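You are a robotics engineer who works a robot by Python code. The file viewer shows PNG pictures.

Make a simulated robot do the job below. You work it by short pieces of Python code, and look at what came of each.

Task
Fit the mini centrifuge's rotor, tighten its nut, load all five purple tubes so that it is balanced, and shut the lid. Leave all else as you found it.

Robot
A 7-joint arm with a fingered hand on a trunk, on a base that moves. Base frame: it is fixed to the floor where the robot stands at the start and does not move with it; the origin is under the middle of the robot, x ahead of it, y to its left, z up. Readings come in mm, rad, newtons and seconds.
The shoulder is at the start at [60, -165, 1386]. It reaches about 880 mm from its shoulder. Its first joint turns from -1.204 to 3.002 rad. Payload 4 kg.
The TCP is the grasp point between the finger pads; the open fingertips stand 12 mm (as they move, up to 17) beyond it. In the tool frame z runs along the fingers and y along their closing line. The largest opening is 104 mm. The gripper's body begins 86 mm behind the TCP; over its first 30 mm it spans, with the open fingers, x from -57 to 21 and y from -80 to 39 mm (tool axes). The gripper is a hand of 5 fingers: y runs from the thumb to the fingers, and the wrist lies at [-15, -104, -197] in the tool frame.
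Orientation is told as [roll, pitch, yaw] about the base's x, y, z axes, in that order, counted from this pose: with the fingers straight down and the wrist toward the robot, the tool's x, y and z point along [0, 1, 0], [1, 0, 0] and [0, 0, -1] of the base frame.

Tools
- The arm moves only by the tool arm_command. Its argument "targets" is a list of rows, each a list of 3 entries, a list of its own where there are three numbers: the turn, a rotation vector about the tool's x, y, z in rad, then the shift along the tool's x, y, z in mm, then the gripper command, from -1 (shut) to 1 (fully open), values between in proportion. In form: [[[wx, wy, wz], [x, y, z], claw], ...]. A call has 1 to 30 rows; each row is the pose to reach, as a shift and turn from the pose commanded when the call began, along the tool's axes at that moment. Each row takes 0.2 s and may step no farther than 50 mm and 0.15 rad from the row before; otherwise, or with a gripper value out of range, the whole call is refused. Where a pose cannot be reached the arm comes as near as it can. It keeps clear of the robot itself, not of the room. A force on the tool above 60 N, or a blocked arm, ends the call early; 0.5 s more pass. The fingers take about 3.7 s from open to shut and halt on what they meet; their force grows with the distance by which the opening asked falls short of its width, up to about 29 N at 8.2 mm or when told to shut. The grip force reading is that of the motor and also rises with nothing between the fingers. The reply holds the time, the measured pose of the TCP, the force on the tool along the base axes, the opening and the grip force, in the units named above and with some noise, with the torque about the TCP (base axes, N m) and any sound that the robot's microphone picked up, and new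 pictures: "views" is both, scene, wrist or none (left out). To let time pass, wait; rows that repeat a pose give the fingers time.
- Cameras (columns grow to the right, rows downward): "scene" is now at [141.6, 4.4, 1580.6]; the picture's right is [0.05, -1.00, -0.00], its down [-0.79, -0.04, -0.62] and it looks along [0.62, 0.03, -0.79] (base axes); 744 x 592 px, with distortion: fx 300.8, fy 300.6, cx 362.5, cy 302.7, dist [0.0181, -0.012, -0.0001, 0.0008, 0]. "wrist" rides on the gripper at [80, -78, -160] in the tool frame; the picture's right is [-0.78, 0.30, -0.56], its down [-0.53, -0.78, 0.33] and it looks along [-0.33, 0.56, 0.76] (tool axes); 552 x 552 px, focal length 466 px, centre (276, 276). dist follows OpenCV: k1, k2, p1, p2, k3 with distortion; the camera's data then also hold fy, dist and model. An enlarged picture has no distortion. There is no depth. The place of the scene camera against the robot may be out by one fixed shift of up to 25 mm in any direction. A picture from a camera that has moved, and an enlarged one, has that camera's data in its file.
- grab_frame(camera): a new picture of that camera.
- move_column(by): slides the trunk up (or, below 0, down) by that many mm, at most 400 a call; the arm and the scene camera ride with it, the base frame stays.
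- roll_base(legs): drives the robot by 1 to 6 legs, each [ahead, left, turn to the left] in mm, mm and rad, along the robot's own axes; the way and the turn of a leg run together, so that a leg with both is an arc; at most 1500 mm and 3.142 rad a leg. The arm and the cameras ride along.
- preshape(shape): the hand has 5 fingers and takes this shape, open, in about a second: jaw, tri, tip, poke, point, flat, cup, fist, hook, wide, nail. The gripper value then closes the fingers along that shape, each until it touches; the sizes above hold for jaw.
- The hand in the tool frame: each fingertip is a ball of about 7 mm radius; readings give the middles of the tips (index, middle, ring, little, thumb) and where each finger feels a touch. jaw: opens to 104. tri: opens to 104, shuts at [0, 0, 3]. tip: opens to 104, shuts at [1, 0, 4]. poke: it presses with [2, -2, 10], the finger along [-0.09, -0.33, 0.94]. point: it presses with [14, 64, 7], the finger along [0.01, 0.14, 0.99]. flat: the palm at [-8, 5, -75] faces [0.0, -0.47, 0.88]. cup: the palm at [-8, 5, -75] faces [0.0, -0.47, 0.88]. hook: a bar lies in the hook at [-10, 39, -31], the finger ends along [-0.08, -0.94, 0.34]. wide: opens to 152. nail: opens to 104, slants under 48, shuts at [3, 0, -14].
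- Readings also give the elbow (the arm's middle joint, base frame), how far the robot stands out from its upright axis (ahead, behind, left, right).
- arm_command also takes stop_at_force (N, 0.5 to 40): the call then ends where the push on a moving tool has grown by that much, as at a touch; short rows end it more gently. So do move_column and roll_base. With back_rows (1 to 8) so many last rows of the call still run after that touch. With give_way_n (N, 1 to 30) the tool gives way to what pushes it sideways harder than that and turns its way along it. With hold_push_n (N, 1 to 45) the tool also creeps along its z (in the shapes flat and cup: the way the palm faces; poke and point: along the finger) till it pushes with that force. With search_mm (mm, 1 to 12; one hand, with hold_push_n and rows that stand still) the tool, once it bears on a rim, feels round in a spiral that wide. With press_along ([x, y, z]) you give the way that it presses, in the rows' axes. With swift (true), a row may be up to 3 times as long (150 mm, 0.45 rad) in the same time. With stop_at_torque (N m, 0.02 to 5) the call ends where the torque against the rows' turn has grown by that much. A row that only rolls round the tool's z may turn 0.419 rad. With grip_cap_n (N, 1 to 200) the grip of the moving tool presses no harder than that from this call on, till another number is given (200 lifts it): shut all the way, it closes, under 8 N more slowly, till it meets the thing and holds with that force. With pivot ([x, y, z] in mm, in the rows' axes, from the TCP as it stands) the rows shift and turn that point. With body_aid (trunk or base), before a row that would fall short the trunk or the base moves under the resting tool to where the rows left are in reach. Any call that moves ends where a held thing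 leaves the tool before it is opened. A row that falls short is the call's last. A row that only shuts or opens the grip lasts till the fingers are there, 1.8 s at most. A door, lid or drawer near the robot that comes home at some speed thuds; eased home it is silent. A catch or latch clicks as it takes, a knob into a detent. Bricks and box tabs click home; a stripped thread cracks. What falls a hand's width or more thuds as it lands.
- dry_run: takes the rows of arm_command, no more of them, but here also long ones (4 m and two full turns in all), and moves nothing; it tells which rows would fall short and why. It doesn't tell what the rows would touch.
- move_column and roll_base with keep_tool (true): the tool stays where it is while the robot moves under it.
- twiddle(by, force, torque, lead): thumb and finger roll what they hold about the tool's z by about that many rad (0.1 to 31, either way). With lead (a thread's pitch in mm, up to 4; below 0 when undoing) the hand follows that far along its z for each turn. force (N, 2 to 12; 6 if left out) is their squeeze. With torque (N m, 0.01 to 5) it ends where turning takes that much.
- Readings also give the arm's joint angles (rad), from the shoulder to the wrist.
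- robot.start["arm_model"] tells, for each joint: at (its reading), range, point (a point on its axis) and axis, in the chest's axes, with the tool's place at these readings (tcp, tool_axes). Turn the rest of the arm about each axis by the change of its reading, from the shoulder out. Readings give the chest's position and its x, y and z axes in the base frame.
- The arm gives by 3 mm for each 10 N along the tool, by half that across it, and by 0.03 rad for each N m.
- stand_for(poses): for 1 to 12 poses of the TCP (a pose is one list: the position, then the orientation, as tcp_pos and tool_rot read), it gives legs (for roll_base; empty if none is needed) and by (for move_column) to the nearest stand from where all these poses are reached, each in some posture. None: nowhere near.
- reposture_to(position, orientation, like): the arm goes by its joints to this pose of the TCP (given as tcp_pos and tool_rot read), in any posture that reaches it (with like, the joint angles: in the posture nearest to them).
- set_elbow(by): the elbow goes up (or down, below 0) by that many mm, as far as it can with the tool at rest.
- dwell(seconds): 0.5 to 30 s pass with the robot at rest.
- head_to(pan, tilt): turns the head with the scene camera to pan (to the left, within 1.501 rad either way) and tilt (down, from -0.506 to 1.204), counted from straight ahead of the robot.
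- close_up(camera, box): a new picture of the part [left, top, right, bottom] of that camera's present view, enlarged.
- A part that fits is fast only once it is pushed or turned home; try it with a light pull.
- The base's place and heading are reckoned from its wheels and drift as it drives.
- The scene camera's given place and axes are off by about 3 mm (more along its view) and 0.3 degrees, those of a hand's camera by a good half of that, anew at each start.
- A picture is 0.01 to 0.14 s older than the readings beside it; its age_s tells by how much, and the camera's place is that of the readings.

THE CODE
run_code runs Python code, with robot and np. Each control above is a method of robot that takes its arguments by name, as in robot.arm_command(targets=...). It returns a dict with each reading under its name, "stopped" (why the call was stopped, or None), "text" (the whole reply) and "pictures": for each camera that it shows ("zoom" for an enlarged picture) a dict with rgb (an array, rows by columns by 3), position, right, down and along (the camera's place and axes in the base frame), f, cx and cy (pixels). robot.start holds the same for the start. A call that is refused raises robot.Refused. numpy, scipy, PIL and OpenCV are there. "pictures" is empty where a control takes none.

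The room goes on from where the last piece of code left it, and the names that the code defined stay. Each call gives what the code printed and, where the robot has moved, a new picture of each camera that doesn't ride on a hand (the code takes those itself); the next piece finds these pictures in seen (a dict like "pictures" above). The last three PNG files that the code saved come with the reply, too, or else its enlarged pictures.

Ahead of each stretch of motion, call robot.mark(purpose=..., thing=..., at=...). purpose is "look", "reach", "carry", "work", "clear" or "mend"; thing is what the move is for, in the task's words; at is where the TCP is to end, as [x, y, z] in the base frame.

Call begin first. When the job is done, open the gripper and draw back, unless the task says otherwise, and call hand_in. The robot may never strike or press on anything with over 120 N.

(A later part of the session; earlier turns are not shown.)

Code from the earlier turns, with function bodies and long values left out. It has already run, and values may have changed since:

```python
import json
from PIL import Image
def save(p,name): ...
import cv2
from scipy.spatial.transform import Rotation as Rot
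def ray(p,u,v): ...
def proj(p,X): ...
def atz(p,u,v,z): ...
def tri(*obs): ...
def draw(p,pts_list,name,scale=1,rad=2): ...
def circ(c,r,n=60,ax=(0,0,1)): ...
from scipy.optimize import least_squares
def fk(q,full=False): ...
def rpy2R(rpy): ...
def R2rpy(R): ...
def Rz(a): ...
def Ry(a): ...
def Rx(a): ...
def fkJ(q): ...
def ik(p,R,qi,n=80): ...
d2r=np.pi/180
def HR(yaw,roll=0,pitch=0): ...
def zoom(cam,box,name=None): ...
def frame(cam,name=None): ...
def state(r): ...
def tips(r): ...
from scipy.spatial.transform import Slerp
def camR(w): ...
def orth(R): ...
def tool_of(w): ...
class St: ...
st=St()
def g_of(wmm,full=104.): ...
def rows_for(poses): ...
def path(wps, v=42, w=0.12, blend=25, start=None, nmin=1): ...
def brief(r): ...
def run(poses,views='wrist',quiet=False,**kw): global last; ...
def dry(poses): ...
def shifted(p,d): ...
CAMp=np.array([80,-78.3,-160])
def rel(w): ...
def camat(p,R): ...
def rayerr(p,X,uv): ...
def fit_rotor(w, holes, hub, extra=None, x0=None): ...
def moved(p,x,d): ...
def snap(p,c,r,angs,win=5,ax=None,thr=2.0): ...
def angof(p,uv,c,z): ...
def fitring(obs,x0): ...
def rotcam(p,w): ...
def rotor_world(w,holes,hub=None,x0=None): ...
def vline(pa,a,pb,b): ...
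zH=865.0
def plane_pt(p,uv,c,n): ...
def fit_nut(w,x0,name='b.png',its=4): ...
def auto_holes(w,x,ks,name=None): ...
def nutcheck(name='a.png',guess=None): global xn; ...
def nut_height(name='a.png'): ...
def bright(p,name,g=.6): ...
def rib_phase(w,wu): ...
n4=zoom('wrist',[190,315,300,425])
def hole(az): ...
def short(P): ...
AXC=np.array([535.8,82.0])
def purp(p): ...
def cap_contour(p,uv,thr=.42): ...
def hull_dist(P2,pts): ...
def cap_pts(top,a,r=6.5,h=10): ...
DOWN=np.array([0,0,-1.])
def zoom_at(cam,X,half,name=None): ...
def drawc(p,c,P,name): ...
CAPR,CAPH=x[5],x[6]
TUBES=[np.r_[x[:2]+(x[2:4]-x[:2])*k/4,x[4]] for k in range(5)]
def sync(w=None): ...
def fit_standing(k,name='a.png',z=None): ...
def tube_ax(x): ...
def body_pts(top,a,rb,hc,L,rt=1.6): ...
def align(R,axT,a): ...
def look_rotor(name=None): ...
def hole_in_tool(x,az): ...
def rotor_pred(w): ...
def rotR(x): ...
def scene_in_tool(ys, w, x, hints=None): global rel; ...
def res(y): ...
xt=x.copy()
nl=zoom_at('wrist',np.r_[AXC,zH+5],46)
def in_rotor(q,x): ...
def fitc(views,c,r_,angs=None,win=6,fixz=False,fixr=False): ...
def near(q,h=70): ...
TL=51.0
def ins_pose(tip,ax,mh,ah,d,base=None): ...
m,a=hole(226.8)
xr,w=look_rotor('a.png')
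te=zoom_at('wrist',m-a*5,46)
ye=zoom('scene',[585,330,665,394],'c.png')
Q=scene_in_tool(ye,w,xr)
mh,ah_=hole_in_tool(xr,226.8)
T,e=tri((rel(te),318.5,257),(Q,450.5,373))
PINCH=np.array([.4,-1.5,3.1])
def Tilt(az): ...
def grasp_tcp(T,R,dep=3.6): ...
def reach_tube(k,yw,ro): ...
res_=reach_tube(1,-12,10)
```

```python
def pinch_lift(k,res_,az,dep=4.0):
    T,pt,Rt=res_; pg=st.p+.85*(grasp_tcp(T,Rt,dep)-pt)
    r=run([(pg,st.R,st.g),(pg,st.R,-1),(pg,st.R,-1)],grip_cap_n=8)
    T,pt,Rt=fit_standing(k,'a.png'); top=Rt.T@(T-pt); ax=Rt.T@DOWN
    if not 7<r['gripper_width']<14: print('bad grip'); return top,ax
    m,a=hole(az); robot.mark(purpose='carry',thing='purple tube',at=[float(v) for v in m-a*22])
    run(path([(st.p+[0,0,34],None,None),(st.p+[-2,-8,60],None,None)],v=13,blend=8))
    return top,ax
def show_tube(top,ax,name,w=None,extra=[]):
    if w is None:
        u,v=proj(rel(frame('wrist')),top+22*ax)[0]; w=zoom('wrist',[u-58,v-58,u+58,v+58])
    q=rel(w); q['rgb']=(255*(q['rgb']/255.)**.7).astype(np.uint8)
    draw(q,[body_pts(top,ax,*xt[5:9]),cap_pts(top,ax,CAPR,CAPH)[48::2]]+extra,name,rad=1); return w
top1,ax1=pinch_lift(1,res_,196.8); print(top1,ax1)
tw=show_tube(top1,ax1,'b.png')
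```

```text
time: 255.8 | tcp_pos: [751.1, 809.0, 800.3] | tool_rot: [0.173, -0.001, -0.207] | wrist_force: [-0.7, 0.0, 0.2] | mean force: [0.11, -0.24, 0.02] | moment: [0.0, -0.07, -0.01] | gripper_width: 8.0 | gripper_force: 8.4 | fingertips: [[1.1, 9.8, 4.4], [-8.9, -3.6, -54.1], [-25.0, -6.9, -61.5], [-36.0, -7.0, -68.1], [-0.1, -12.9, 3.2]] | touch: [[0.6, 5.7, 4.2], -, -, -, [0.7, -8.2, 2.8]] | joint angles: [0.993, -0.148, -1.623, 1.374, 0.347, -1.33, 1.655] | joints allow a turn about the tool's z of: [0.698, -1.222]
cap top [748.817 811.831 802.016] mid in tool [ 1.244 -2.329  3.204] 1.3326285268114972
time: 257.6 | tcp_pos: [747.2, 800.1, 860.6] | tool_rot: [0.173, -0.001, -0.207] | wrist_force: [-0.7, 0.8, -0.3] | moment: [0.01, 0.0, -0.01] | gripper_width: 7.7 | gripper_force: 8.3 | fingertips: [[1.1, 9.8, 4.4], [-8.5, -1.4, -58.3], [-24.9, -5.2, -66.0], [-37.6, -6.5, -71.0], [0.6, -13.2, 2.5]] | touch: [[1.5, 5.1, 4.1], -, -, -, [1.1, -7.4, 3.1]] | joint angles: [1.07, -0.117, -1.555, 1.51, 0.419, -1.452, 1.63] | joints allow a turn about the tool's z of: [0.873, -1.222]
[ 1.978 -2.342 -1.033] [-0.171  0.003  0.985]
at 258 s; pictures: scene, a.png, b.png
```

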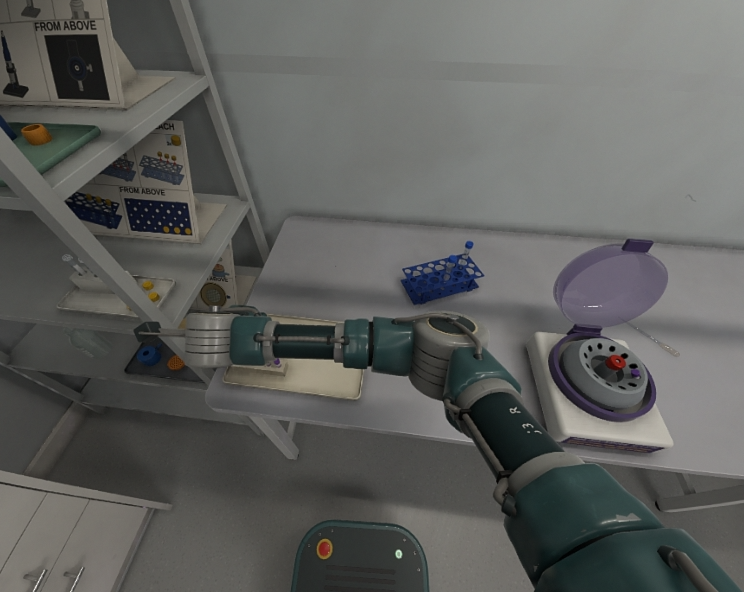

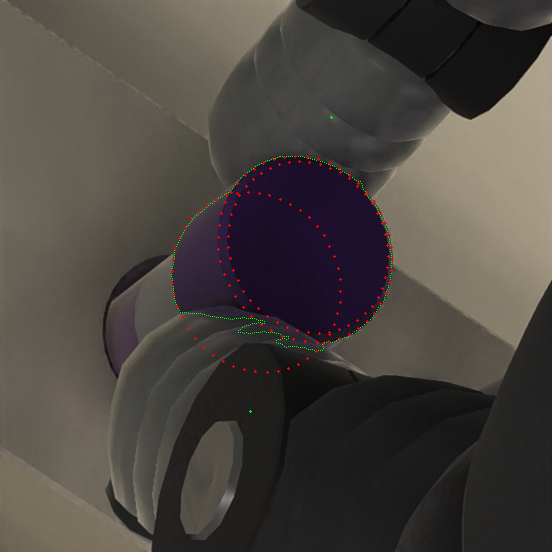

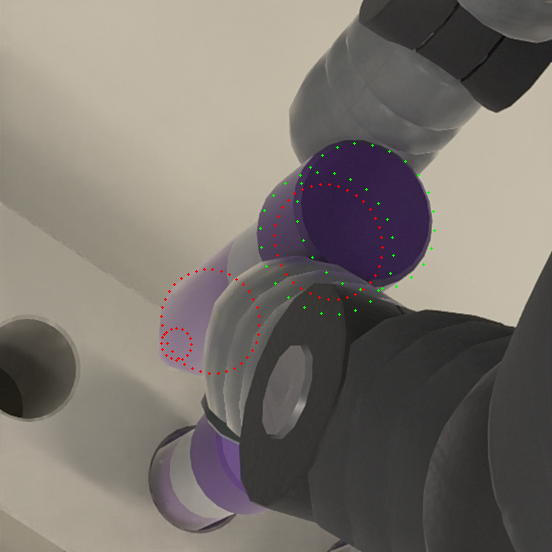

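```python
def fit_tube(views,top,ax,name='a.png'):
    # views: (picture in tool frame, body outline points, cap outline points)
    def un(y): a=np.array([y[3],y[4],1.]); return y[:3],a/np.linalg.norm(a)
    def res(y):
        t,a=un(y); out=[(t-top)*[1,1,3]]
        for q,b,c in views:
            if len(b): out.append(hull_dist(proj(q,body_pts(t,a,*xt[5:9])),np.array(b,float)))
            if len(c): out.append(hull_dist(proj(q,cap_pts(t,a,CAPR,CAPH)),np.array(c,float)))
        return np.concatenate(out)
    s=least_squares(res,np.r_[top,ax[:2]/ax[2]],loss='soft_l1'); t,a=un(s.x); print('top',t,'axis',a,'tip',t+TL*a,'res',np.std(s.fun).round(2)); return t,a
b1=[(255,216),(230,243),(200,275),(172,305),(163,322),(160,345),(163,360),(172,367),(190,372),(203,374)]
c1=[(258,235),(268,200),(298,170),(320,148),(355,140),(400,157),(427,195),(431,225),(420,260),(395,282)]
top1,ax1=fit_tube([(rel(tw),b1,c1)],top1,ax1)
def carry_to(az,psi,ro,top,ax,up=3):
    m,a=hole(az); Ri=align(Tilt(az)@HR(psi,ro),ax,a); print('rpy',np.degrees(R2rpy(Ri)))
    ph=m-a*8+[0,0,up]-Ri@(top+TL*ax); print('hover',ph,'camera',ph+Ri@CAMp,'wrist',ph+Ri@[-15,-104,-197])
    Rm=Slerp([0,1],Rot.from_matrix(np.array([st.R,Ri])))([.08,.7]).as_matrix()
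    P=path([(st.p+[-18,-60,45],Rm[0],None),([590,300,962],Rm[1],None),(ph+[3,8,40],Ri,None),(ph,Ri,None)],v=38,blend=30)
    s=short(P); print(s)
    if s.startswith('every'): return run(P)
r=carry_to(196.8,-86,10,top1,ax1)
xr,w=look_rotor(); mh,ah_=hole_in_tool(xr,196.8); print(mh,ah_)
tw2=show_tube(top1,ax1,'a.png',extra=[circ(mh,5.7,24,ah_)])
ye=zoom('scene',[585,330,665,394],'c.png')
```

```text
top [ 2.285 -2.07  -0.87 ] axis [-0.187 -0.016  0.982] tip [-7.246 -2.907 49.224] res 2.25
rpy [-23.649  -8.085 -83.209]
hover [522.905  76.459 909.775] camera [ 648.333  185.679 1012.098] wrist [ 572.453  212.464 1079.769]
every row is in reach
time: 263.5 | tcp_pos: [521.1, 73.7, 907.9] | tool_rot: [-0.409, -0.146, -1.453] | wrist_force: [0.5, -1.0, -0.1] | moment: [0.01, -0.01, -0.04] | gripper_width: 7.6 | gripper_force: 8.4 | fingertips: [[1.0, 8.8, 4.0], [-7.9, -3.4, -57.6], [-25.1, -4.1, -65.0], [-37.6, -6.5, -71.0], [0.6, -13.2, 2.5]] | touch: [[0.8, 4.8, 4.7], -, -, -, [0.4, -8.4, 2.4]] | joint angles: [1.592, 1.239, -2.002, 1.782, 0.78, -1.717, 1.724] | joints allow a turn about the tool's z of: [1.571, -4.189]
holes [0, 1, 3, 4, 5, 6, 10, 11] err 0.029 d [-1.66   0.468  1.604 -0.    -0.002  0.005]
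[-7.032 -5.106 57.014] [-0.192 -0.02   0.981]
at 264 s; pictures: scene, a.png, c.png
```

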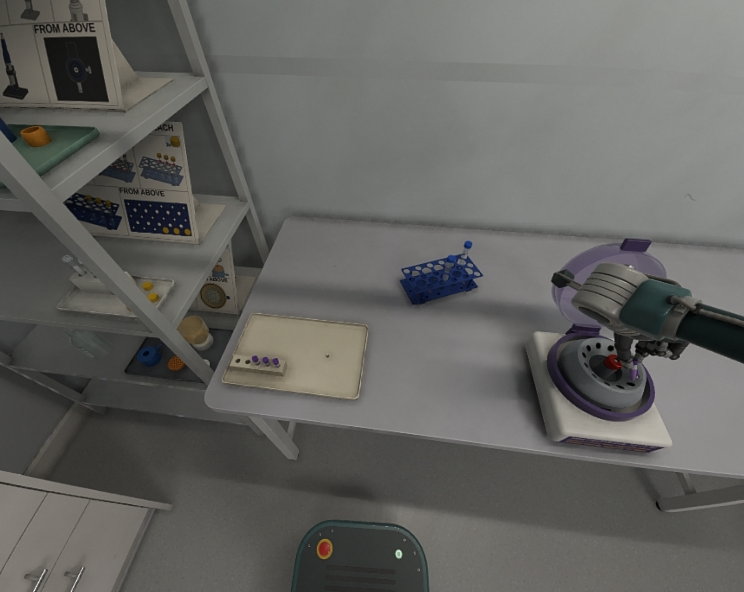

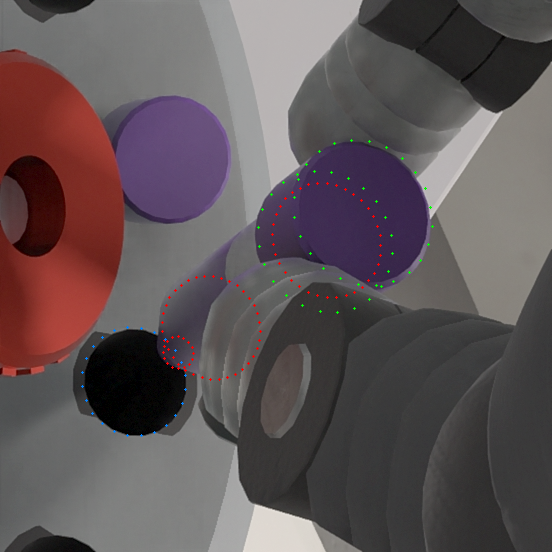

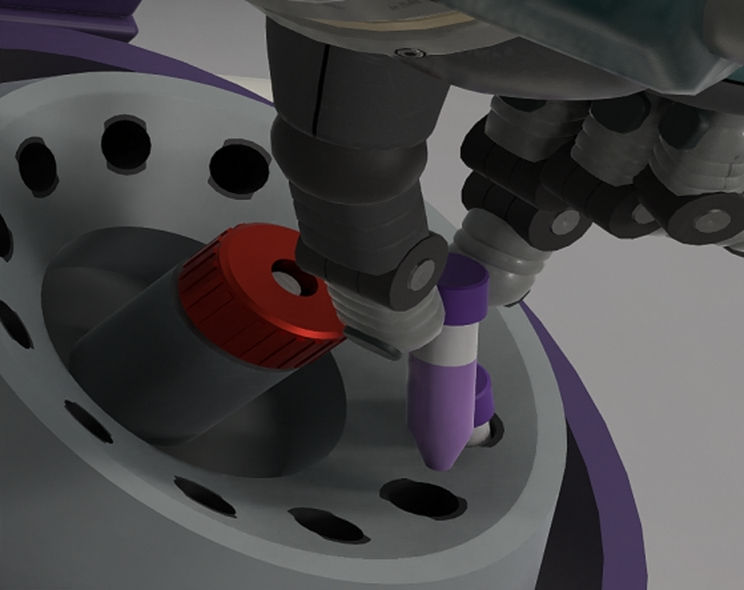

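```python
Q=scene_in_tool(ye,w,xr)
b2=[(478,330),(476,380),(473,432),(461,454),(448,469),(438,470),(427,465),(415,445),(407,426),(409,365)]
c2=[(489,285),(487,312),(480,262),(460,253),(462,326)]
b1=[(252,217),(228,243),(198,275),(170,305),(161,322),(158,345),(161,360),(170,367),(188,372)]
c1=[(256,235),(266,200),(296,170),(319,149),(354,141),(399,158),(426,196),(429,226),(418,261),(394,283)]
def res(y):
    t=y[:3];a=np.r_[y[3:5],1];a/=np.linalg.norm(a); out=[(t-top1)*.3]
    for q,b,c in ((rel(tw2),b1,c1),(Q,b2,c2)):
        out+=[hull_dist(proj(q,body_pts(t,a,*y[5:9])),np.array(b,float)),hull_dist(proj(q,cap_pts(t,a,CAPR,CAPH)),np.array(c,float))]
    return np.concatenate(out)
s8=least_squares(res,np.r_[top1,ax1[:2]/ax1[2],xt[5:9]],loss='soft_l1'); print(s8.x,np.std(s8.fun))
xt[5:9]=s8.x[5:9]; TL=xt[7]
top1,ax1=fit_tube([(rel(tw2),b1,c1),(Q,b2,c2)],s8.x[:3],ax1)
def insert(az,top,ax,d0,d1,gain=1.,**kw):
    global xr,w,mh,ah_
    tip=top+TL*ax; err=(mh-tip); err-=ax*(err@ax); m2=mh-(1-gain)*err
    A=ins_pose(tip,ax,m2,ah_,d0);B=ins_pose(tip,ax,m2,ah_,d1)
    r=run(path([(*A,None),(*B,None)],v=4.5,blend=2),**kw)
    xr,w=look_rotor('b.png'); mh,ah_=hole_in_tool(xr,az); e=mh-tip; print('depth',-e@ax,'side',e-ax*(e@ax),'axis diff',ah_-ax)
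    return show_tube(top,ax,'a.png',extra=[circ(mh,5.7,24,ah_)])
tw=insert(196.8,top1,ax1,-3,5)
```

```text
scene holes [3, 10, 11] [0.001 0.003 0.005] 0.36
[ 1.774 -1.524  0.337 -0.18  -0.027  5.19  38.665 48.306  2.479] 1.6376809219671606
top [ 1.774 -1.524  0.338] axis [-0.177 -0.026  0.984] tip [-6.764 -2.797 47.867] res 1.64
time: 265.0 | tcp_pos: [516.0, 75.2, 894.6] | tool_rot: [-0.422, -0.149, -1.451] | wrist_force: [0.1, 0.4, -0.3] | moment: [0.0, 0.01, 0.0] | gripper_width: 7.6 | gripper_force: 8.0 | fingertips: [[1.0, 8.8, 4.0], [-7.9, -3.4, -57.6], [-25.1, -4.1, -65.0], [-37.6, -6.5, -71.0], [0.6, -13.2, 2.5]] | touch: [[1.4, 5.6, 3.6], -, -, -, [1.0, -7.9, 3.3]] | joint angles: [1.566, 1.234, -2.009, 1.78, 0.77, -1.712, 1.745] | joints allow a turn about the tool's z of: [1.571, -4.189]
holes [0, 1, 3, 4, 5, 9, 10, 11] err 0.032 d [-0.983 -0.373  1.844  0.002 -0.001  0.006]
depth 3.1665691106396503 side [-0.098  1.434  0.021] axis diff [-0.002  0.002 -0.   ]
at 265 s; pictures: scene, b.png, a.png
```

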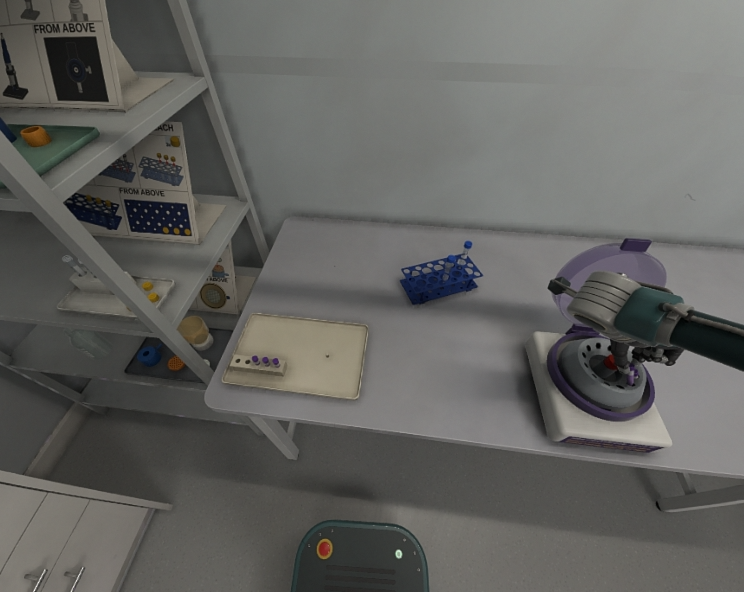

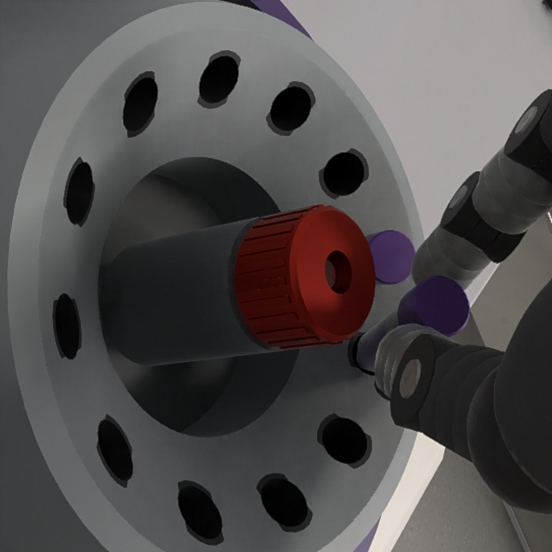

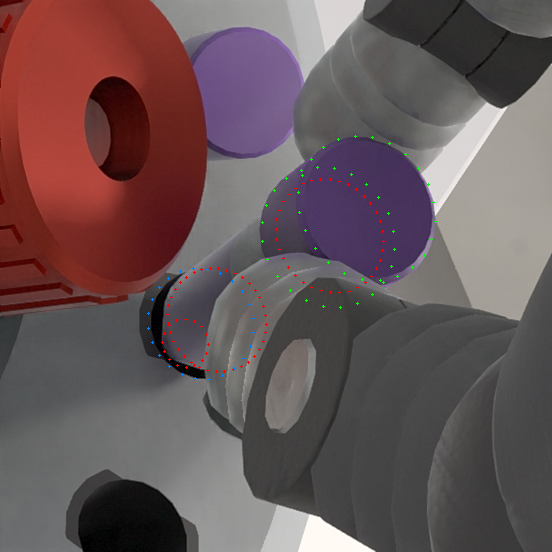

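```python
def cyl_dist(P,top,a,r,h):
    v=np.array(P,float)-top; s=v@a; rr=np.linalg.norm(v-s*a); return np.hypot(max(0,rr-r),max(0,-s,s-h))
def clearances(az,nbs,top,ax,ds):
    tip=top+TL*ax
    for d in ds:
        sh=mh+d*ah_-tip; out=[]
        for nm,P,r_ in (('ix',(1,9.5,4.5),7.3),('ixO',(0,15.5,4.5),7.3),('th',(.6,-13,3),9.5),('thO',(0,-17,3),9.5),('mid',(-9,2,-29),10),('ring',(-25,-1,-37),10),('lit',(-38,-2,-44),10)):
            P=np.array(P)+sh; c=[cyl_dist(P,xr[:3]-16.2*rotR(xr)[:,2],rotR(xr)[:,2],14.3,40)-r_]
            for nb in nbs:
                m_,a_=hole_in_tool(xr,nb); c.append(cyl_dist(P,m_-15.4*a_,a_,6.4,10)-r_)
            out.append(f"{nm} {np.round(c,1).tolist()}")
        print(d,*out)
clearances(196.8,[226.8],top1,ax1,(5,10,15,19,21,23))
```

```text
5 ix [9.2, 15.4] ixO [13.4, 14.0] th [3.1, 23.8] thO [4.5, 26.6] mid [33.9, 47.5] ring [48.9, 59.6] lit [62.6, 71.3]
10 ix [9.3, 10.6] ixO [13.6, 9.3] th [3.0, 20.5] thO [4.7, 23.5] mid [30.2, 42.9] ring [45.8, 55.5] lit [59.8, 67.5]
15 ix [10.8, 5.9] ixO [15.0, 4.5] th [4.8, 17.6] thO [6.4, 21.0] mid [26.8, 38.4] ring [43.0, 51.5] lit [57.2, 63.8]
19 ix [12.8, 2.1] ixO [16.7, 0.8] th [6.9, 15.8] thO [8.5, 19.4] mid [24.3, 34.9] ring [40.9, 48.5] lit [55.3, 61.1]
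21 ix [13.9, 0.3] ixO [17.8, -1.0] th [8.0, 15.1] thO [9.5, 18.8] mid [23.2, 33.2] ring [40.0, 47.0] lit [54.4, 59.7]
23 ix [15.0, -1.3] ixO [18.8, -2.7] th [9.0, 14.5] thO [10.5, 18.3] mid [22.2, 31.4] ring [39.1, 45.5] lit [53.6, 58.4]
at 265 s; pictures: none, as the robot has not moved
```

```python
tw=insert(196.8,top1,ax1,7,20.5,gain=.8,stop_at_force=4)
ye=zoom('scene',[595,338,660,390],'c.png')
```

```text
time: 266.7 | tcp_pos: [505.9, 70.6, 884.8] | tool_rot: [-0.428, -0.148, -1.448] | wrist_force: [0.8, 0.2, 1.2] | moment: [-0.02, -0.03, 0.0] | gripper_width: 7.6 | gripper_force: 8.2 | fingertips: [[1.0, 8.8, 4.0], [-7.9, -3.4, -57.6], [-25.1, -4.1, -65.0], [-37.6, -6.5, -71.0], [0.6, -13.2, 2.5]] | touch: [[2.9, 5.5, 6.2], -, -, -, [0.2, -7.8, 3.1]] | joint angles: [1.541, 1.251, -2.016, 1.778, 0.754, -1.686, 1.747] | joints allow a turn about the tool's z of: [1.571, -4.189]
holes [0, 1, 2, 3, 4, 5, 9] err 0.018 d [-2.355  0.13  -0.189  0.004  0.007  0.004]
depth 18.196381949064765 side [ 2.315 -0.486  0.403] axis diff [ 0.011 -0.     0.002]
at 267 s; pictures: scene, b.png, a.png, c.png
```

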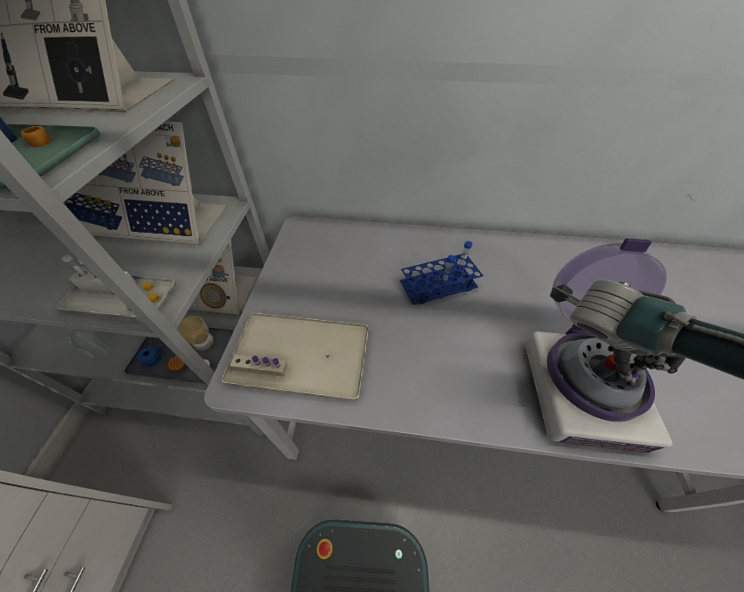

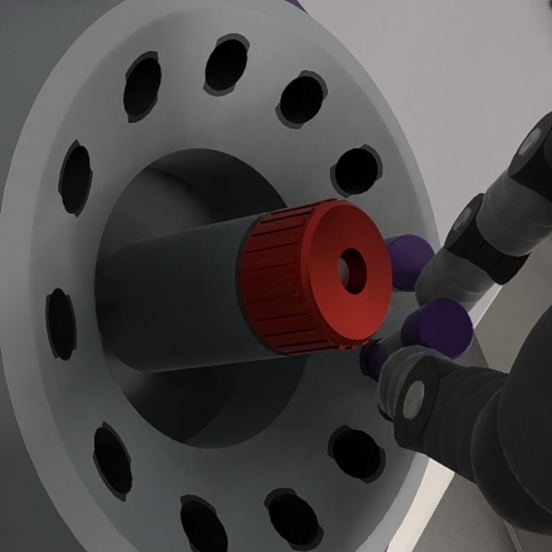

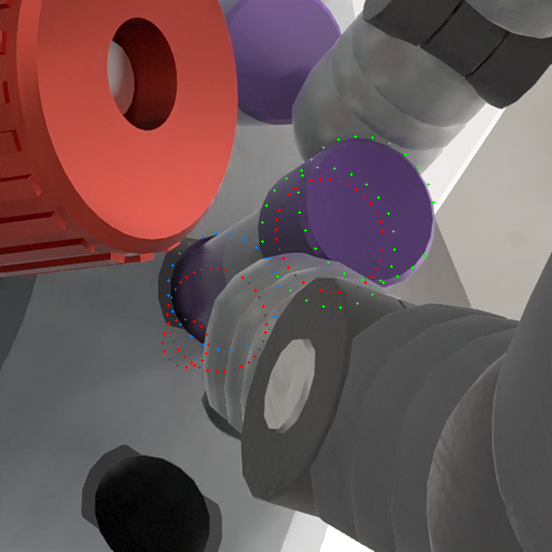

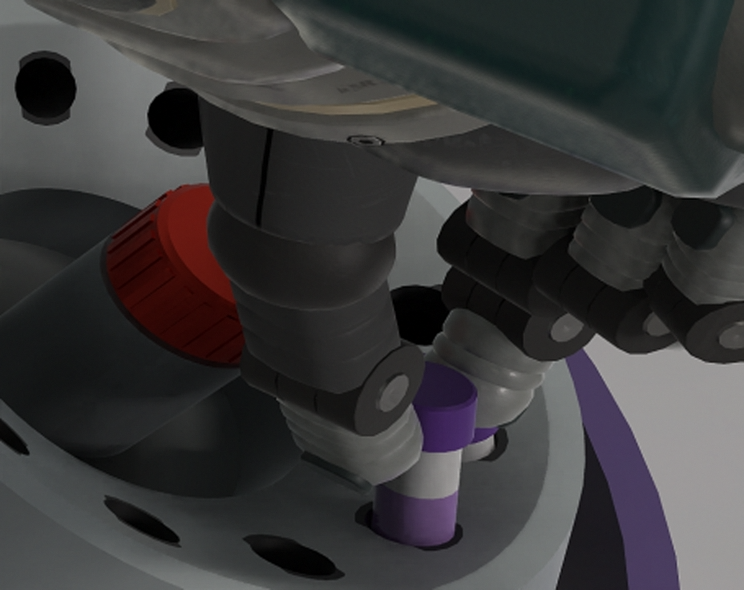

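```python
def release(az,wopen=19):
    global xr,w
    m,a=hole(az)
    robot.mark(purpose='clear',thing='purple tube',at=[float(v) for v in st.p-a*20+[0,0,35]])
    r=run([(st.p,st.R,g_of(wopen))]*2)
    xr,w=look_rotor('a.png'); zoom('scene',[585,330,665,394],'c.png')
def retreat(az):
    m,a=hole(az); return run(path([(st.p-a*8+[0,0,3],None,None),(st.p-a*14+[0,0,35],None,g_of(26))],v=16,blend=8))
r=run(path([(st.p+st.R@([1.5,0,0]+3*ax1),None,None)],v=4),quiet=True)
release(196.8)
```

```text
time: 269.9 | tcp_pos: [507.8, 70.5, 883.4] | tool_rot: [-0.429, -0.146, -1.449] | wrist_force: [0.6, 1.1, 1.4] | mean force: [0.49, 0.62, 0.94] | moment: [-0.04, -0.03, 0.02] | gripper_width: 17.6 | gripper_force: 0.0 | fingertips: [[0.8, 13.4, 3.9], [-7.9, -3.4, -57.6], [-25.1, -4.1, -65.0], [-37.6, -6.5, -71.0], [-0.5, -16.7, 3.5]] | touch: [[3.8, 14.0, 12.3], -, -, -, -] | joint angles: [1.538, 1.244, -2.014, 1.77, 0.756, -1.684, 1.747] | joints allow a turn about the tool's z of: [1.571, -4.189]
holes [0, 1, 2, 3, 4, 5, 10] err 0.027 d [-0.706 -0.03   1.457  0.009  0.006 -0.008]
at 270 s; pictures: scene, a.png, c.png
```

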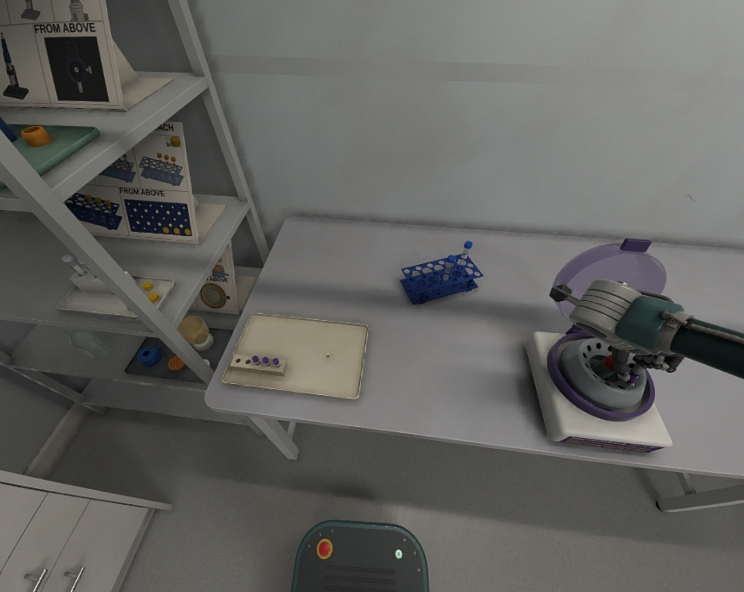

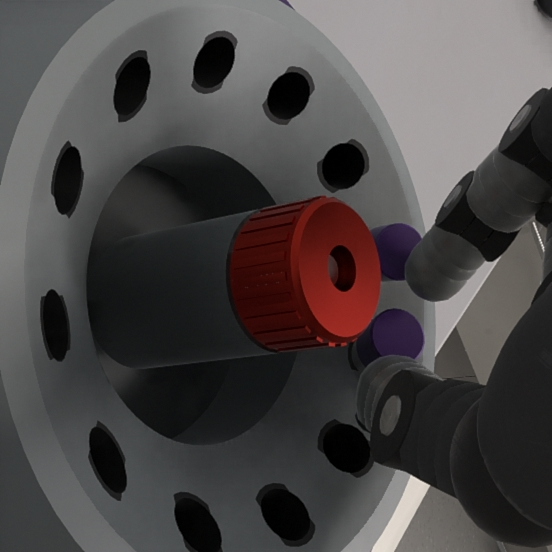

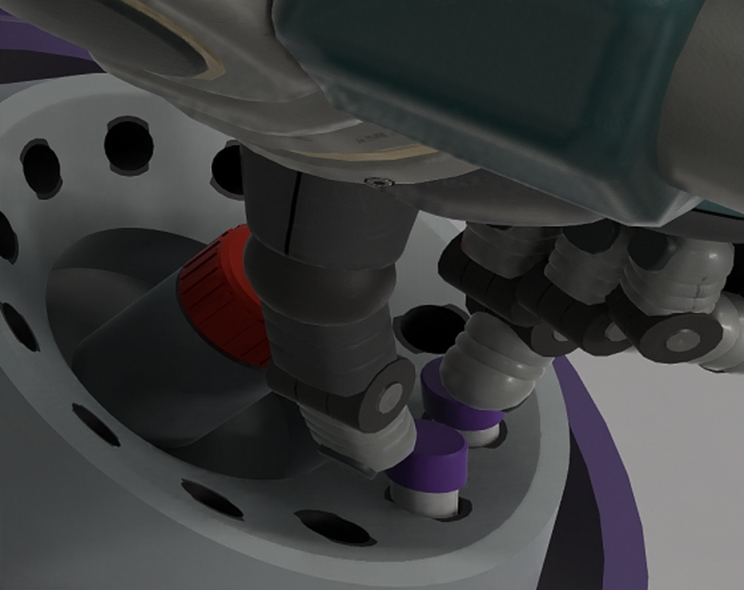

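```python
r=retreat(196.8)
xr,w=look_rotor('a.png')
import os
print(sorted(os.listdir('.'))[:60])
```

```text
time: 271.4 | tcp_pos: [513.7, 73.9, 927.6] | tool_rot: [-0.429, -0.145, -1.449] | wrist_force: [-0.2, 0.4, -0.2] | moment: [0.0, -0.01, 0.0] | gripper_width: 28.5 | gripper_force: 0.0 | fingertips: [[0.4, 19.8, 3.4], [-7.9, -3.7, -48.5], [-24.8, -6.3, -56.9], [-36.7, -8.3, -63.0], [0.1, -20.0, 2.7]] | joint angles: [1.604, 1.272, -1.955, 1.817, 0.778, -1.775, 1.67] | joints allow a turn about the tool's z of: [1.571, -4.189]
holes [0, 3, 4, 5, 6, 9, 10, 11] err 0.027 d [-1.043 -0.057  1.105  0.001  0.    -0.007]
['.link', '.mark', '.new', '.shown', 'a.png', 'b.png', 'c.png', 'now.json', 'pics', 'printed.txt']
at 271 s; pictures: scene, a.png
```

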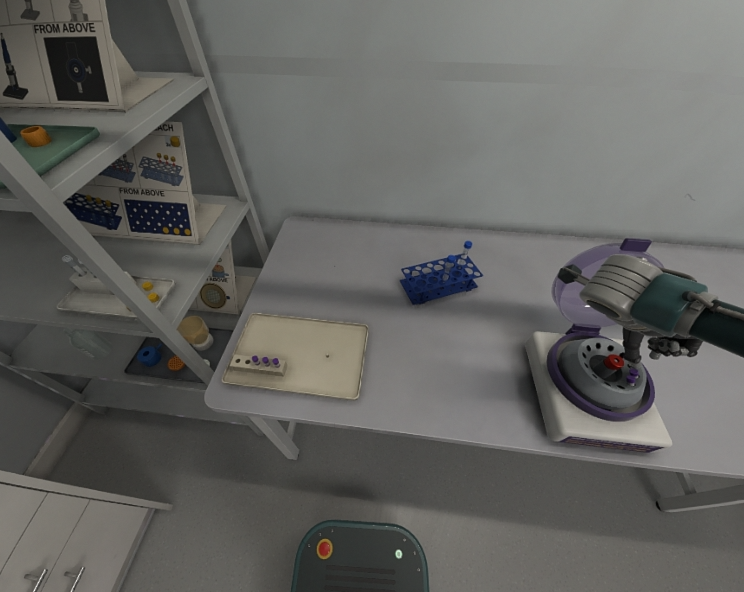

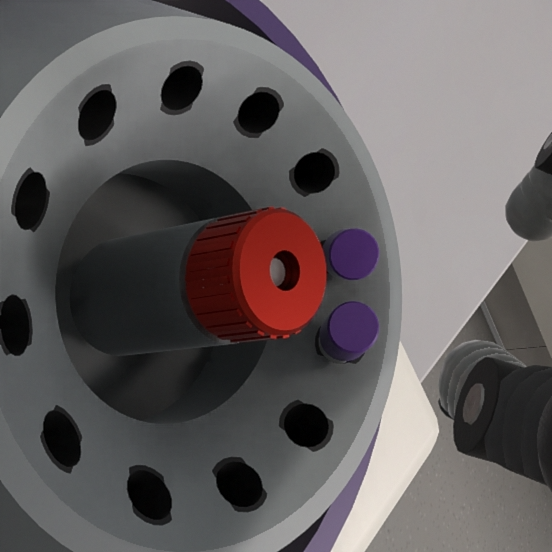

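```python
fs=sorted(os.listdir('pics')); print(len(fs),fs[:12],fs[-8:])
```

```text
524 ['000_scene.json', '000_scene.png', '000_wrist.json', '000_wrist.png', '001_scene.json', '001_scene.png', '002_zoom.json', '002_zoom.png', '003_zoom.json', '003_zoom.png', '004_zoom.json', '004_zoom.png'] ['313_wrist.json', '313_wrist.png', '314_wrist.json', '314_wrist.png', '315_zoom.json', '315_zoom.png', '316_scene.json', '316_scene.png']
at 271 s; pictures: none, as the robot has not moved
```

```python
print(open('pics/315_zoom.json').read()[:700])
for f in fs:
    if f.endswith('zoom.json') and 95<int(f[:3])<165:
        j=json.load(open('pics/'+f)); c=j.get('camera',j); print(f,c.get('position'),c.get('f'))
```

```text
{"position": [639.9, 184.3, 1027.8], "right": [-0.45, -0.2303, 0.8628], "down": [-0.7123, 0.6752, -0.1913], "along": [-0.5386, -0.7006, -0.468], "f": 917.6, "cx": 544.1, "cy": 112.4, "age_s": 0.037}
110_zoom.json [762.7, 832.8, 969.4] 2569.4
112_zoom.json [370.4, 631.3, 1400.6] 1731.3
114_zoom.json [765.9, 831.6, 940.0] 1427.4
118_zoom.json [765.3, 832.5, 927.3] 1427.4
121_zoom.json [537.1, 187.0, 1065.6] 1427.4
122_zoom.json [537.1, 187.0, 1065.6] 917.6
124_zoom.json [366.5, 626.2, 1400.5] 3721.9
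126_zoom.json [537.4, 190.8, 1052.3] 1427.4
127_zoom.json [537.4, 190.8, 1052.3] 886.0
130_zoom.json [541.0, 189.8, 1044.8] 1427.4
131_zoom.json [541.0, 189.8, 1044.8] 886.0
133_zoom.json [541.0, 189.8, 1044.8] 1427.4
134_zoom.json [541.0, 189.8, 1044.8] 1427.4
135_zoom.json [541.0, 189.8, 1044.8] 886.0
136_zoom.json [366.6, 626.6, 1400.6] 3721.9
139_zoom.json [537.5, 187.8, 1041.7] 1427.4
140_zoom.json [537.5, 187.8, 1041.7] 886.0
141_zoom.json [366.6, 626.2, 1400.5] 3721.9
143_zoom.json [537.5, 187.8, 1041.7] 1427.4
144_zoom.json [537.5, 187.8, 1041.7] 886.0
146_zoom.json [537.5, 189.4, 1038.1] 1427.4
147_zoom.json [537.5, 189.4, 1038.1] 886.0
148_zoom.json [366.5, 626.1, 1400.5] 3721.9
151_zoom.json [645.2, 62.6, 1036.4] 1427.4
152_zoom.json [645.2, 62.6, 1036.4] 886.0
153_zoom.json [367.8, 626.2, 1400.1] 3721.9
155_zoom.json [645.2, 62.6, 1036.4] 2792.8
156_zoom.json [367.8, 626.2, 1400.1] 4482.5
157_zoom.json [367.8, 626.2, 1400.1] 1242.8
158_zoom.json [645.2, 62.6, 1036.4] 2141.1
159_zoom.json [645.2, 62.6, 1036.4] 886.0
162_zoom.json [603.2, 166.8, 1038.4] 2141.1
163_zoom.json [603.2, 166.8, 1038.4] 886.0
at 271 s; pictures: none, as the robot has not moved
```

```python
def load(n):
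    j=json.load(open(f'pics/{n:03d}_zoom.json')); q={k:(np.array(v) if isinstance(v,list) else v) for k,v in j.items()}; q['rgb']=np.array(Image.open(f'pics/{n:03d}_zoom.png').convert('RGB')); return q
def unwrap(q,uv,z,a0,a1):
    c=atz(q,*uv,z); y,e=fitc([q],c,4.38,fixz=True,win=4)
    a=np.radians(np.arange(a0,a1,.125)); hh=np.arange(0,18,.1); A,H=np.meshgrid(a,hh)
    P=y[:3]+np.stack([14*np.cos(A),14*np.sin(A),-H],-1).reshape(-1,3); uv=proj(q,P).reshape(*A.shape,2).astype(np.float32); print(y,e)
    return (255*(cv2.remap(q['rgb'],uv[...,0],uv[...,1],cv2.INTER_CUBIC)/255.)**.5).astype(np.uint8)
Image.fromarray(np.vstack([unwrap(load(141),(392,300),885,50,165),unwrap(load(148),(377,311),881.2,50,165),unwrap(load(153),(383,314),881.2,50,165)])).save('a.png')
nn=zoom_at('wrist',np.r_[AXC,zH+8],46); uv=proj(rel(nn),xr[:3]-16.2*rotR(xr)[:,2])[0]
Image.fromarray(np.vstack([unwrap(load(146),(307,246),881.2,10,130),unwrap(load(162),proj(rel(load(162)),[-.9,-1.1,-1.6])[0],881.2,10,130),unwrap(n4,(255,311),881.2,10.7,130.7),unwrap(nl,(416,323),881.2,10.7,130.7),unwrap(nn,uv,881.2,10.7,130.7)])).save('b.png')
```

```text
[524.606  91.231 885.      4.301] 0.017
[524.666  90.823 881.2     4.303] 0.021
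[524.678  90.938 881.2     4.298] 0.014
[535.334  77.61  881.2     4.351] 0.029
[536.78   76.969 881.2     4.338] 0.022
[535.724  81.988 881.2     4.344] 0.018
[533.169  80.939 881.2     4.378] 0.021
[534.689  82.024 881.2     4.348] 0.014
at 271 s; pictures: a.png, b.png
```

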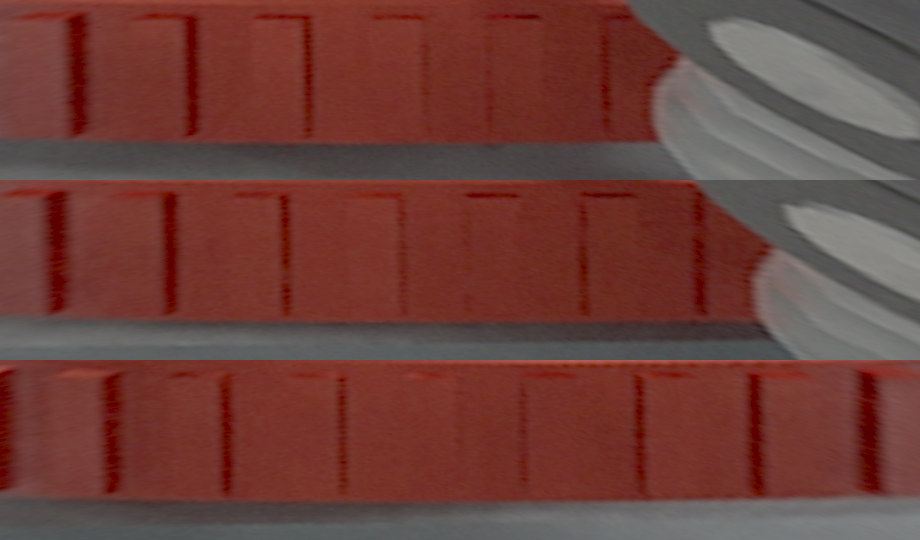

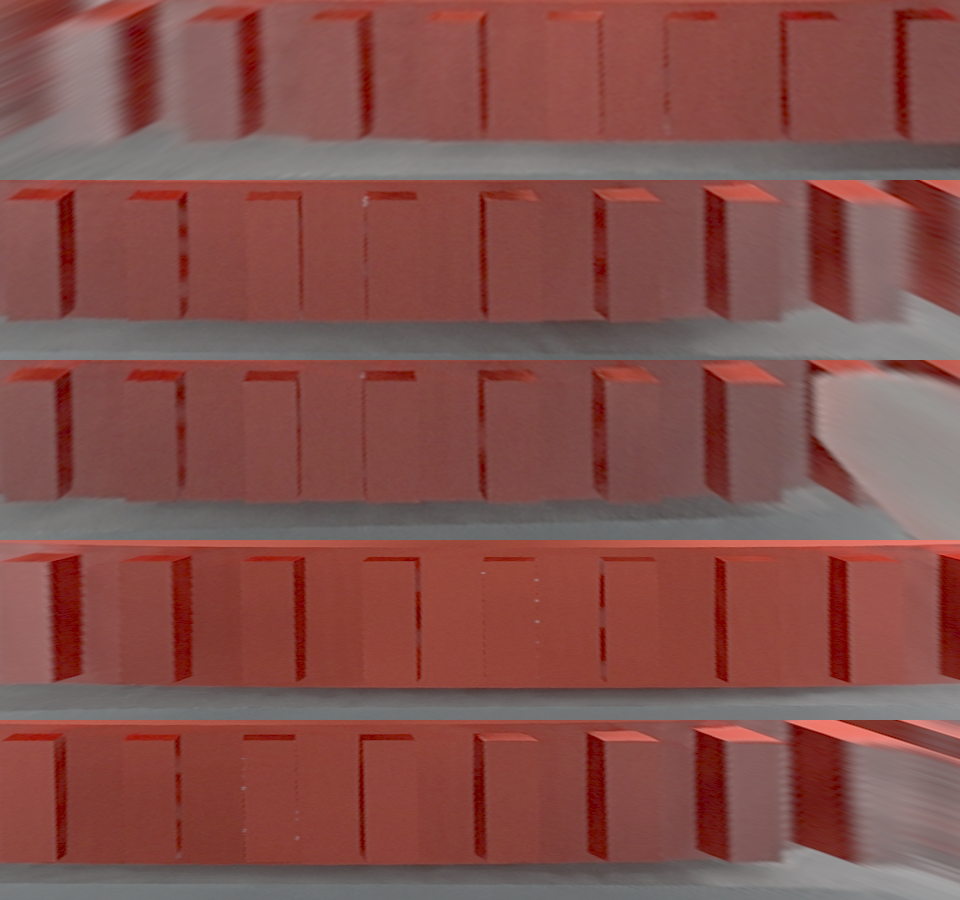

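```python
HAZ=77.2*d2r; AXC=np.array([535.0,81.6]); zH=864.6
res_=reach_tube(2,-14,-18)
```

```text
every row is in reach
time: 277.0 | tcp_pos: [742.7, 787.0, 816.8] | tool_rot: [-0.317, -0.008, -0.242] | wrist_force: [0.6, 0.3, 0.0] | moment: [0.0, 0.02, 0.01] | gripper_width: 25.7 | gripper_force: 0.0 | fingertips: [[0.9, 18.7, 4.6], [-7.8, -4.4, -47.3], [-25.1, -6.7, -56.3], [-37.9, -9.2, -62.5], [0.1, -20.0, 2.7]] | joint angles: [1.026, -0.384, -1.649, 1.108, 0.379, -1.703, 1.393] | joints allow a turn about the tool's z of: [0.0, -2.094]
cap top [739.49  788.297 802.016] mid in tool [ 7.217 -0.261 17.445] 0.5385428411612452
step [  1.773   1.645 -15.046]
time: 278.5 | tcp_pos: [742.8, 788.1, 801.8] | tool_rot: [-0.317, -0.008, -0.242] | wrist_force: [-0.5, 0.5, 0.4] | moment: [0.01, 0.01, 0.01] | gripper_width: 19.3 | gripper_force: 0.1 | fingertips: [[-0.8, 17.8, 4.2], [-9.7, -4.7, -46.8], [-25.1, -6.7, -56.3], [-37.2, -8.7, -61.9], [0.1, -15.4, 2.7]] | joint angles: [0.988, -0.394, -1.641, 1.061, 0.337, -1.672, 1.375] | joints allow a turn about the tool's z of: [0.0, -2.094]
cap top [741.596 788.486 802.016] mid in tool [ 1.178 -2.146  4.059] 1.2468554547493227
at 279 s; pictures: scene, a.png, b.png
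```

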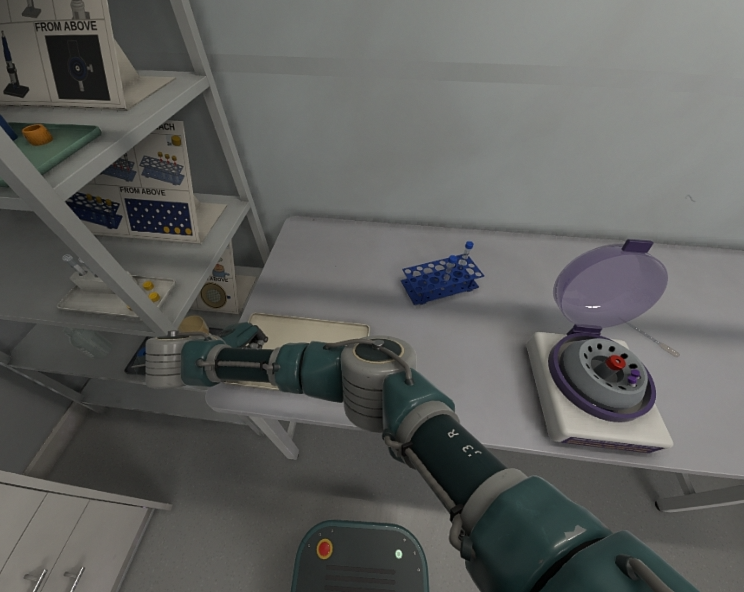

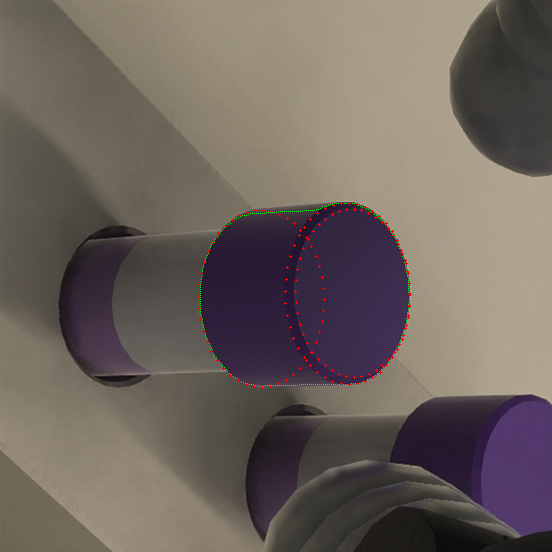

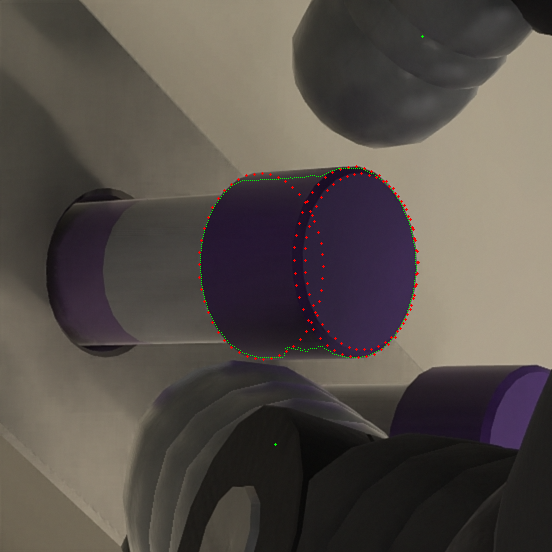

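```python
top2,ax2=pinch_lift(2,res_,47.2,dep=4.4); print(top2,ax2)
tw=show_tube(top2,ax2,'b.png')
```

```text
time: 280.3 | tcp_pos: [743.9, 788.7, 802.0] | tool_rot: [-0.317, -0.008, -0.242] | wrist_force: [0.2, -0.3, -0.1] | mean force: [0.06, 0.2, 0.09] | moment: [-0.03, -0.02, 0.03] | gripper_width: 8.6 | gripper_force: 7.5 | fingertips: [[0.8, 10.9, 4.5], [-9.5, -3.7, -54.2], [-25.1, -7.1, -62.3], [-35.5, -7.2, -67.3], [-0.7, -12.2, 1.9]] | touch: [[-0.3, 6.3, 3.9], -, -, -, [0.1, -6.7, 2.7]] | joint angles: [0.986, -0.398, -1.642, 1.058, 0.335, -1.67, 1.377] | joints allow a turn about the tool's z of: [0.0, -2.094]
cap top [742.079 787.258 802.016] mid in tool [ 0.052 -0.749  4.52 ] 2.3645117917680807
time: 282.2 | tcp_pos: [740.3, 781.4, 861.1] | tool_rot: [-0.317, -0.008, -0.242] | wrist_force: [-0.3, 0.1, 0.2] | moment: [0.03, 0.01, -0.02] | gripper_width: 8.6 | gripper_force: 7.6 | fingertips: [[0.8, 10.9, 4.5], [-8.5, -1.3, -58.6], [-25.4, -4.2, -64.8], [-36.4, -6.4, -71.4], [-0.7, -12.2, 1.9]] | touch: [[0.1, 6.1, 2.9], -, -, -, [0.2, -5.4, 3.1]] | joint angles: [1.058, -0.358, -1.557, 1.215, 0.367, -1.806, 1.34] | joints allow a turn about the tool's z of: [0.0, -2.269]
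[-1.29  -0.718  0.435] [ 0.312 -0.007  0.95 ]
at 282 s; pictures: scene, a.png, b.png
```

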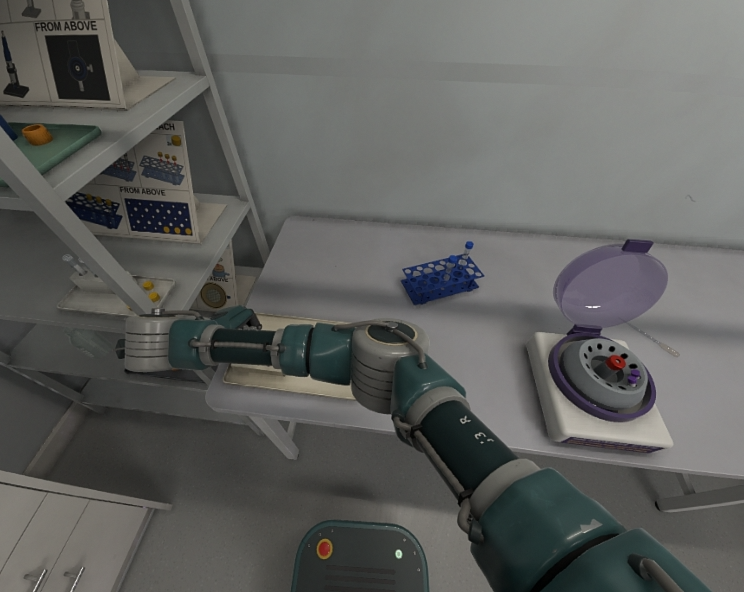

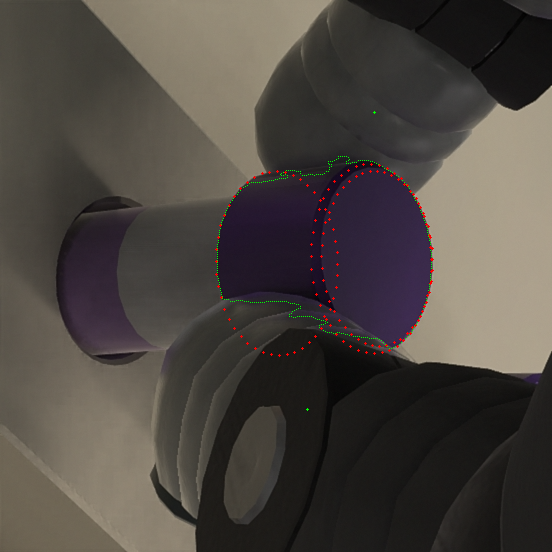

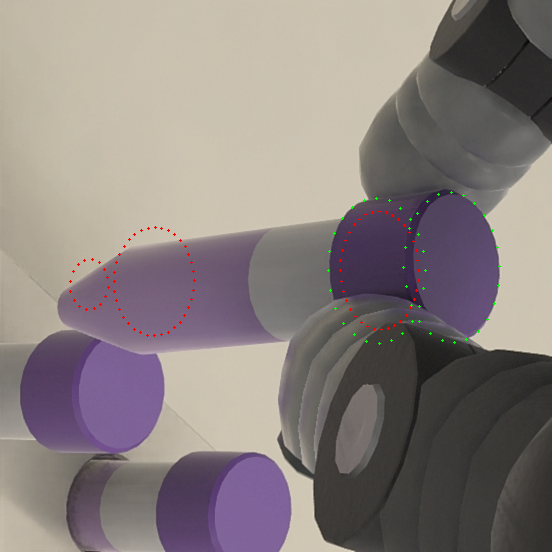

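```python
b1=[(320,221),(250,230),(180,239),(130,247),(100,265),(65,289),(58,306),(63,323),(100,342),(140,353),(200,349),(280,342)]
c1=[(330,265),(345,215),(380,199),(450,191),(485,220),(499,275),(490,320)]
top2,ax2=fit_tube([(rel(tw),b1,c1)],top2,ax2); tw_=tw
r=carry_to(47.2,-40,-18,top2,ax2)
xr,w=look_rotor('b.png'); mh,ah_=hole_in_tool(xr,47.2); print(mh,ah_)
tw2=show_tube(top2,ax2,'a.png',extra=[circ(mh,5.7,24,ah_)])
ye=zoom('scene',[575,315,655,379],'c.png')
```

```text
top [-1.358 -0.503  0.377] axis [ 0.32  -0.068  0.945] tip [14.099 -3.788 46.025] res 0.86
rpy [ 16.411  -4.812 -42.73 ]
hover [544.786  91.524 907.544] camera [ 498.021  177.655 1076.439] wrist [ 409.748  120.906 1082.905]
every row is in reach
time: 287.7 | tcp_pos: [542.0, 90.8, 907.7] | tool_rot: [0.283, -0.089, -0.742] | wrist_force: [-0.3, 0.0, -0.4] | moment: [0.0, -0.01, -0.01] | gripper_width: 7.7 | gripper_force: 7.4 | fingertips: [[0.8, 10.9, 4.5], [-8.5, -1.3, -58.6], [-25.4, -4.2, -64.8], [-36.4, -6.4, -71.4], [1.4, -12.1, 2.5]] | touch: [[1.3, 5.8, 3.9], -, -, -, [0.6, -5.3, 2.6]] | joint angles: [1.251, 1.728, -1.695, 1.89, 0.915, -0.443, 1.154] | joints allow a turn about the tool's z of: [2.618, 0.0]
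holes [0, 2, 9, 10, 11] err 0.013 d [ 0.227 -1.265  0.031  0.002 -0.002 -0.001]
[18.694 -2.49  57.656] [ 0.323 -0.072  0.944]
at 288 s; pictures: scene, b.png, a.png, c.png
```

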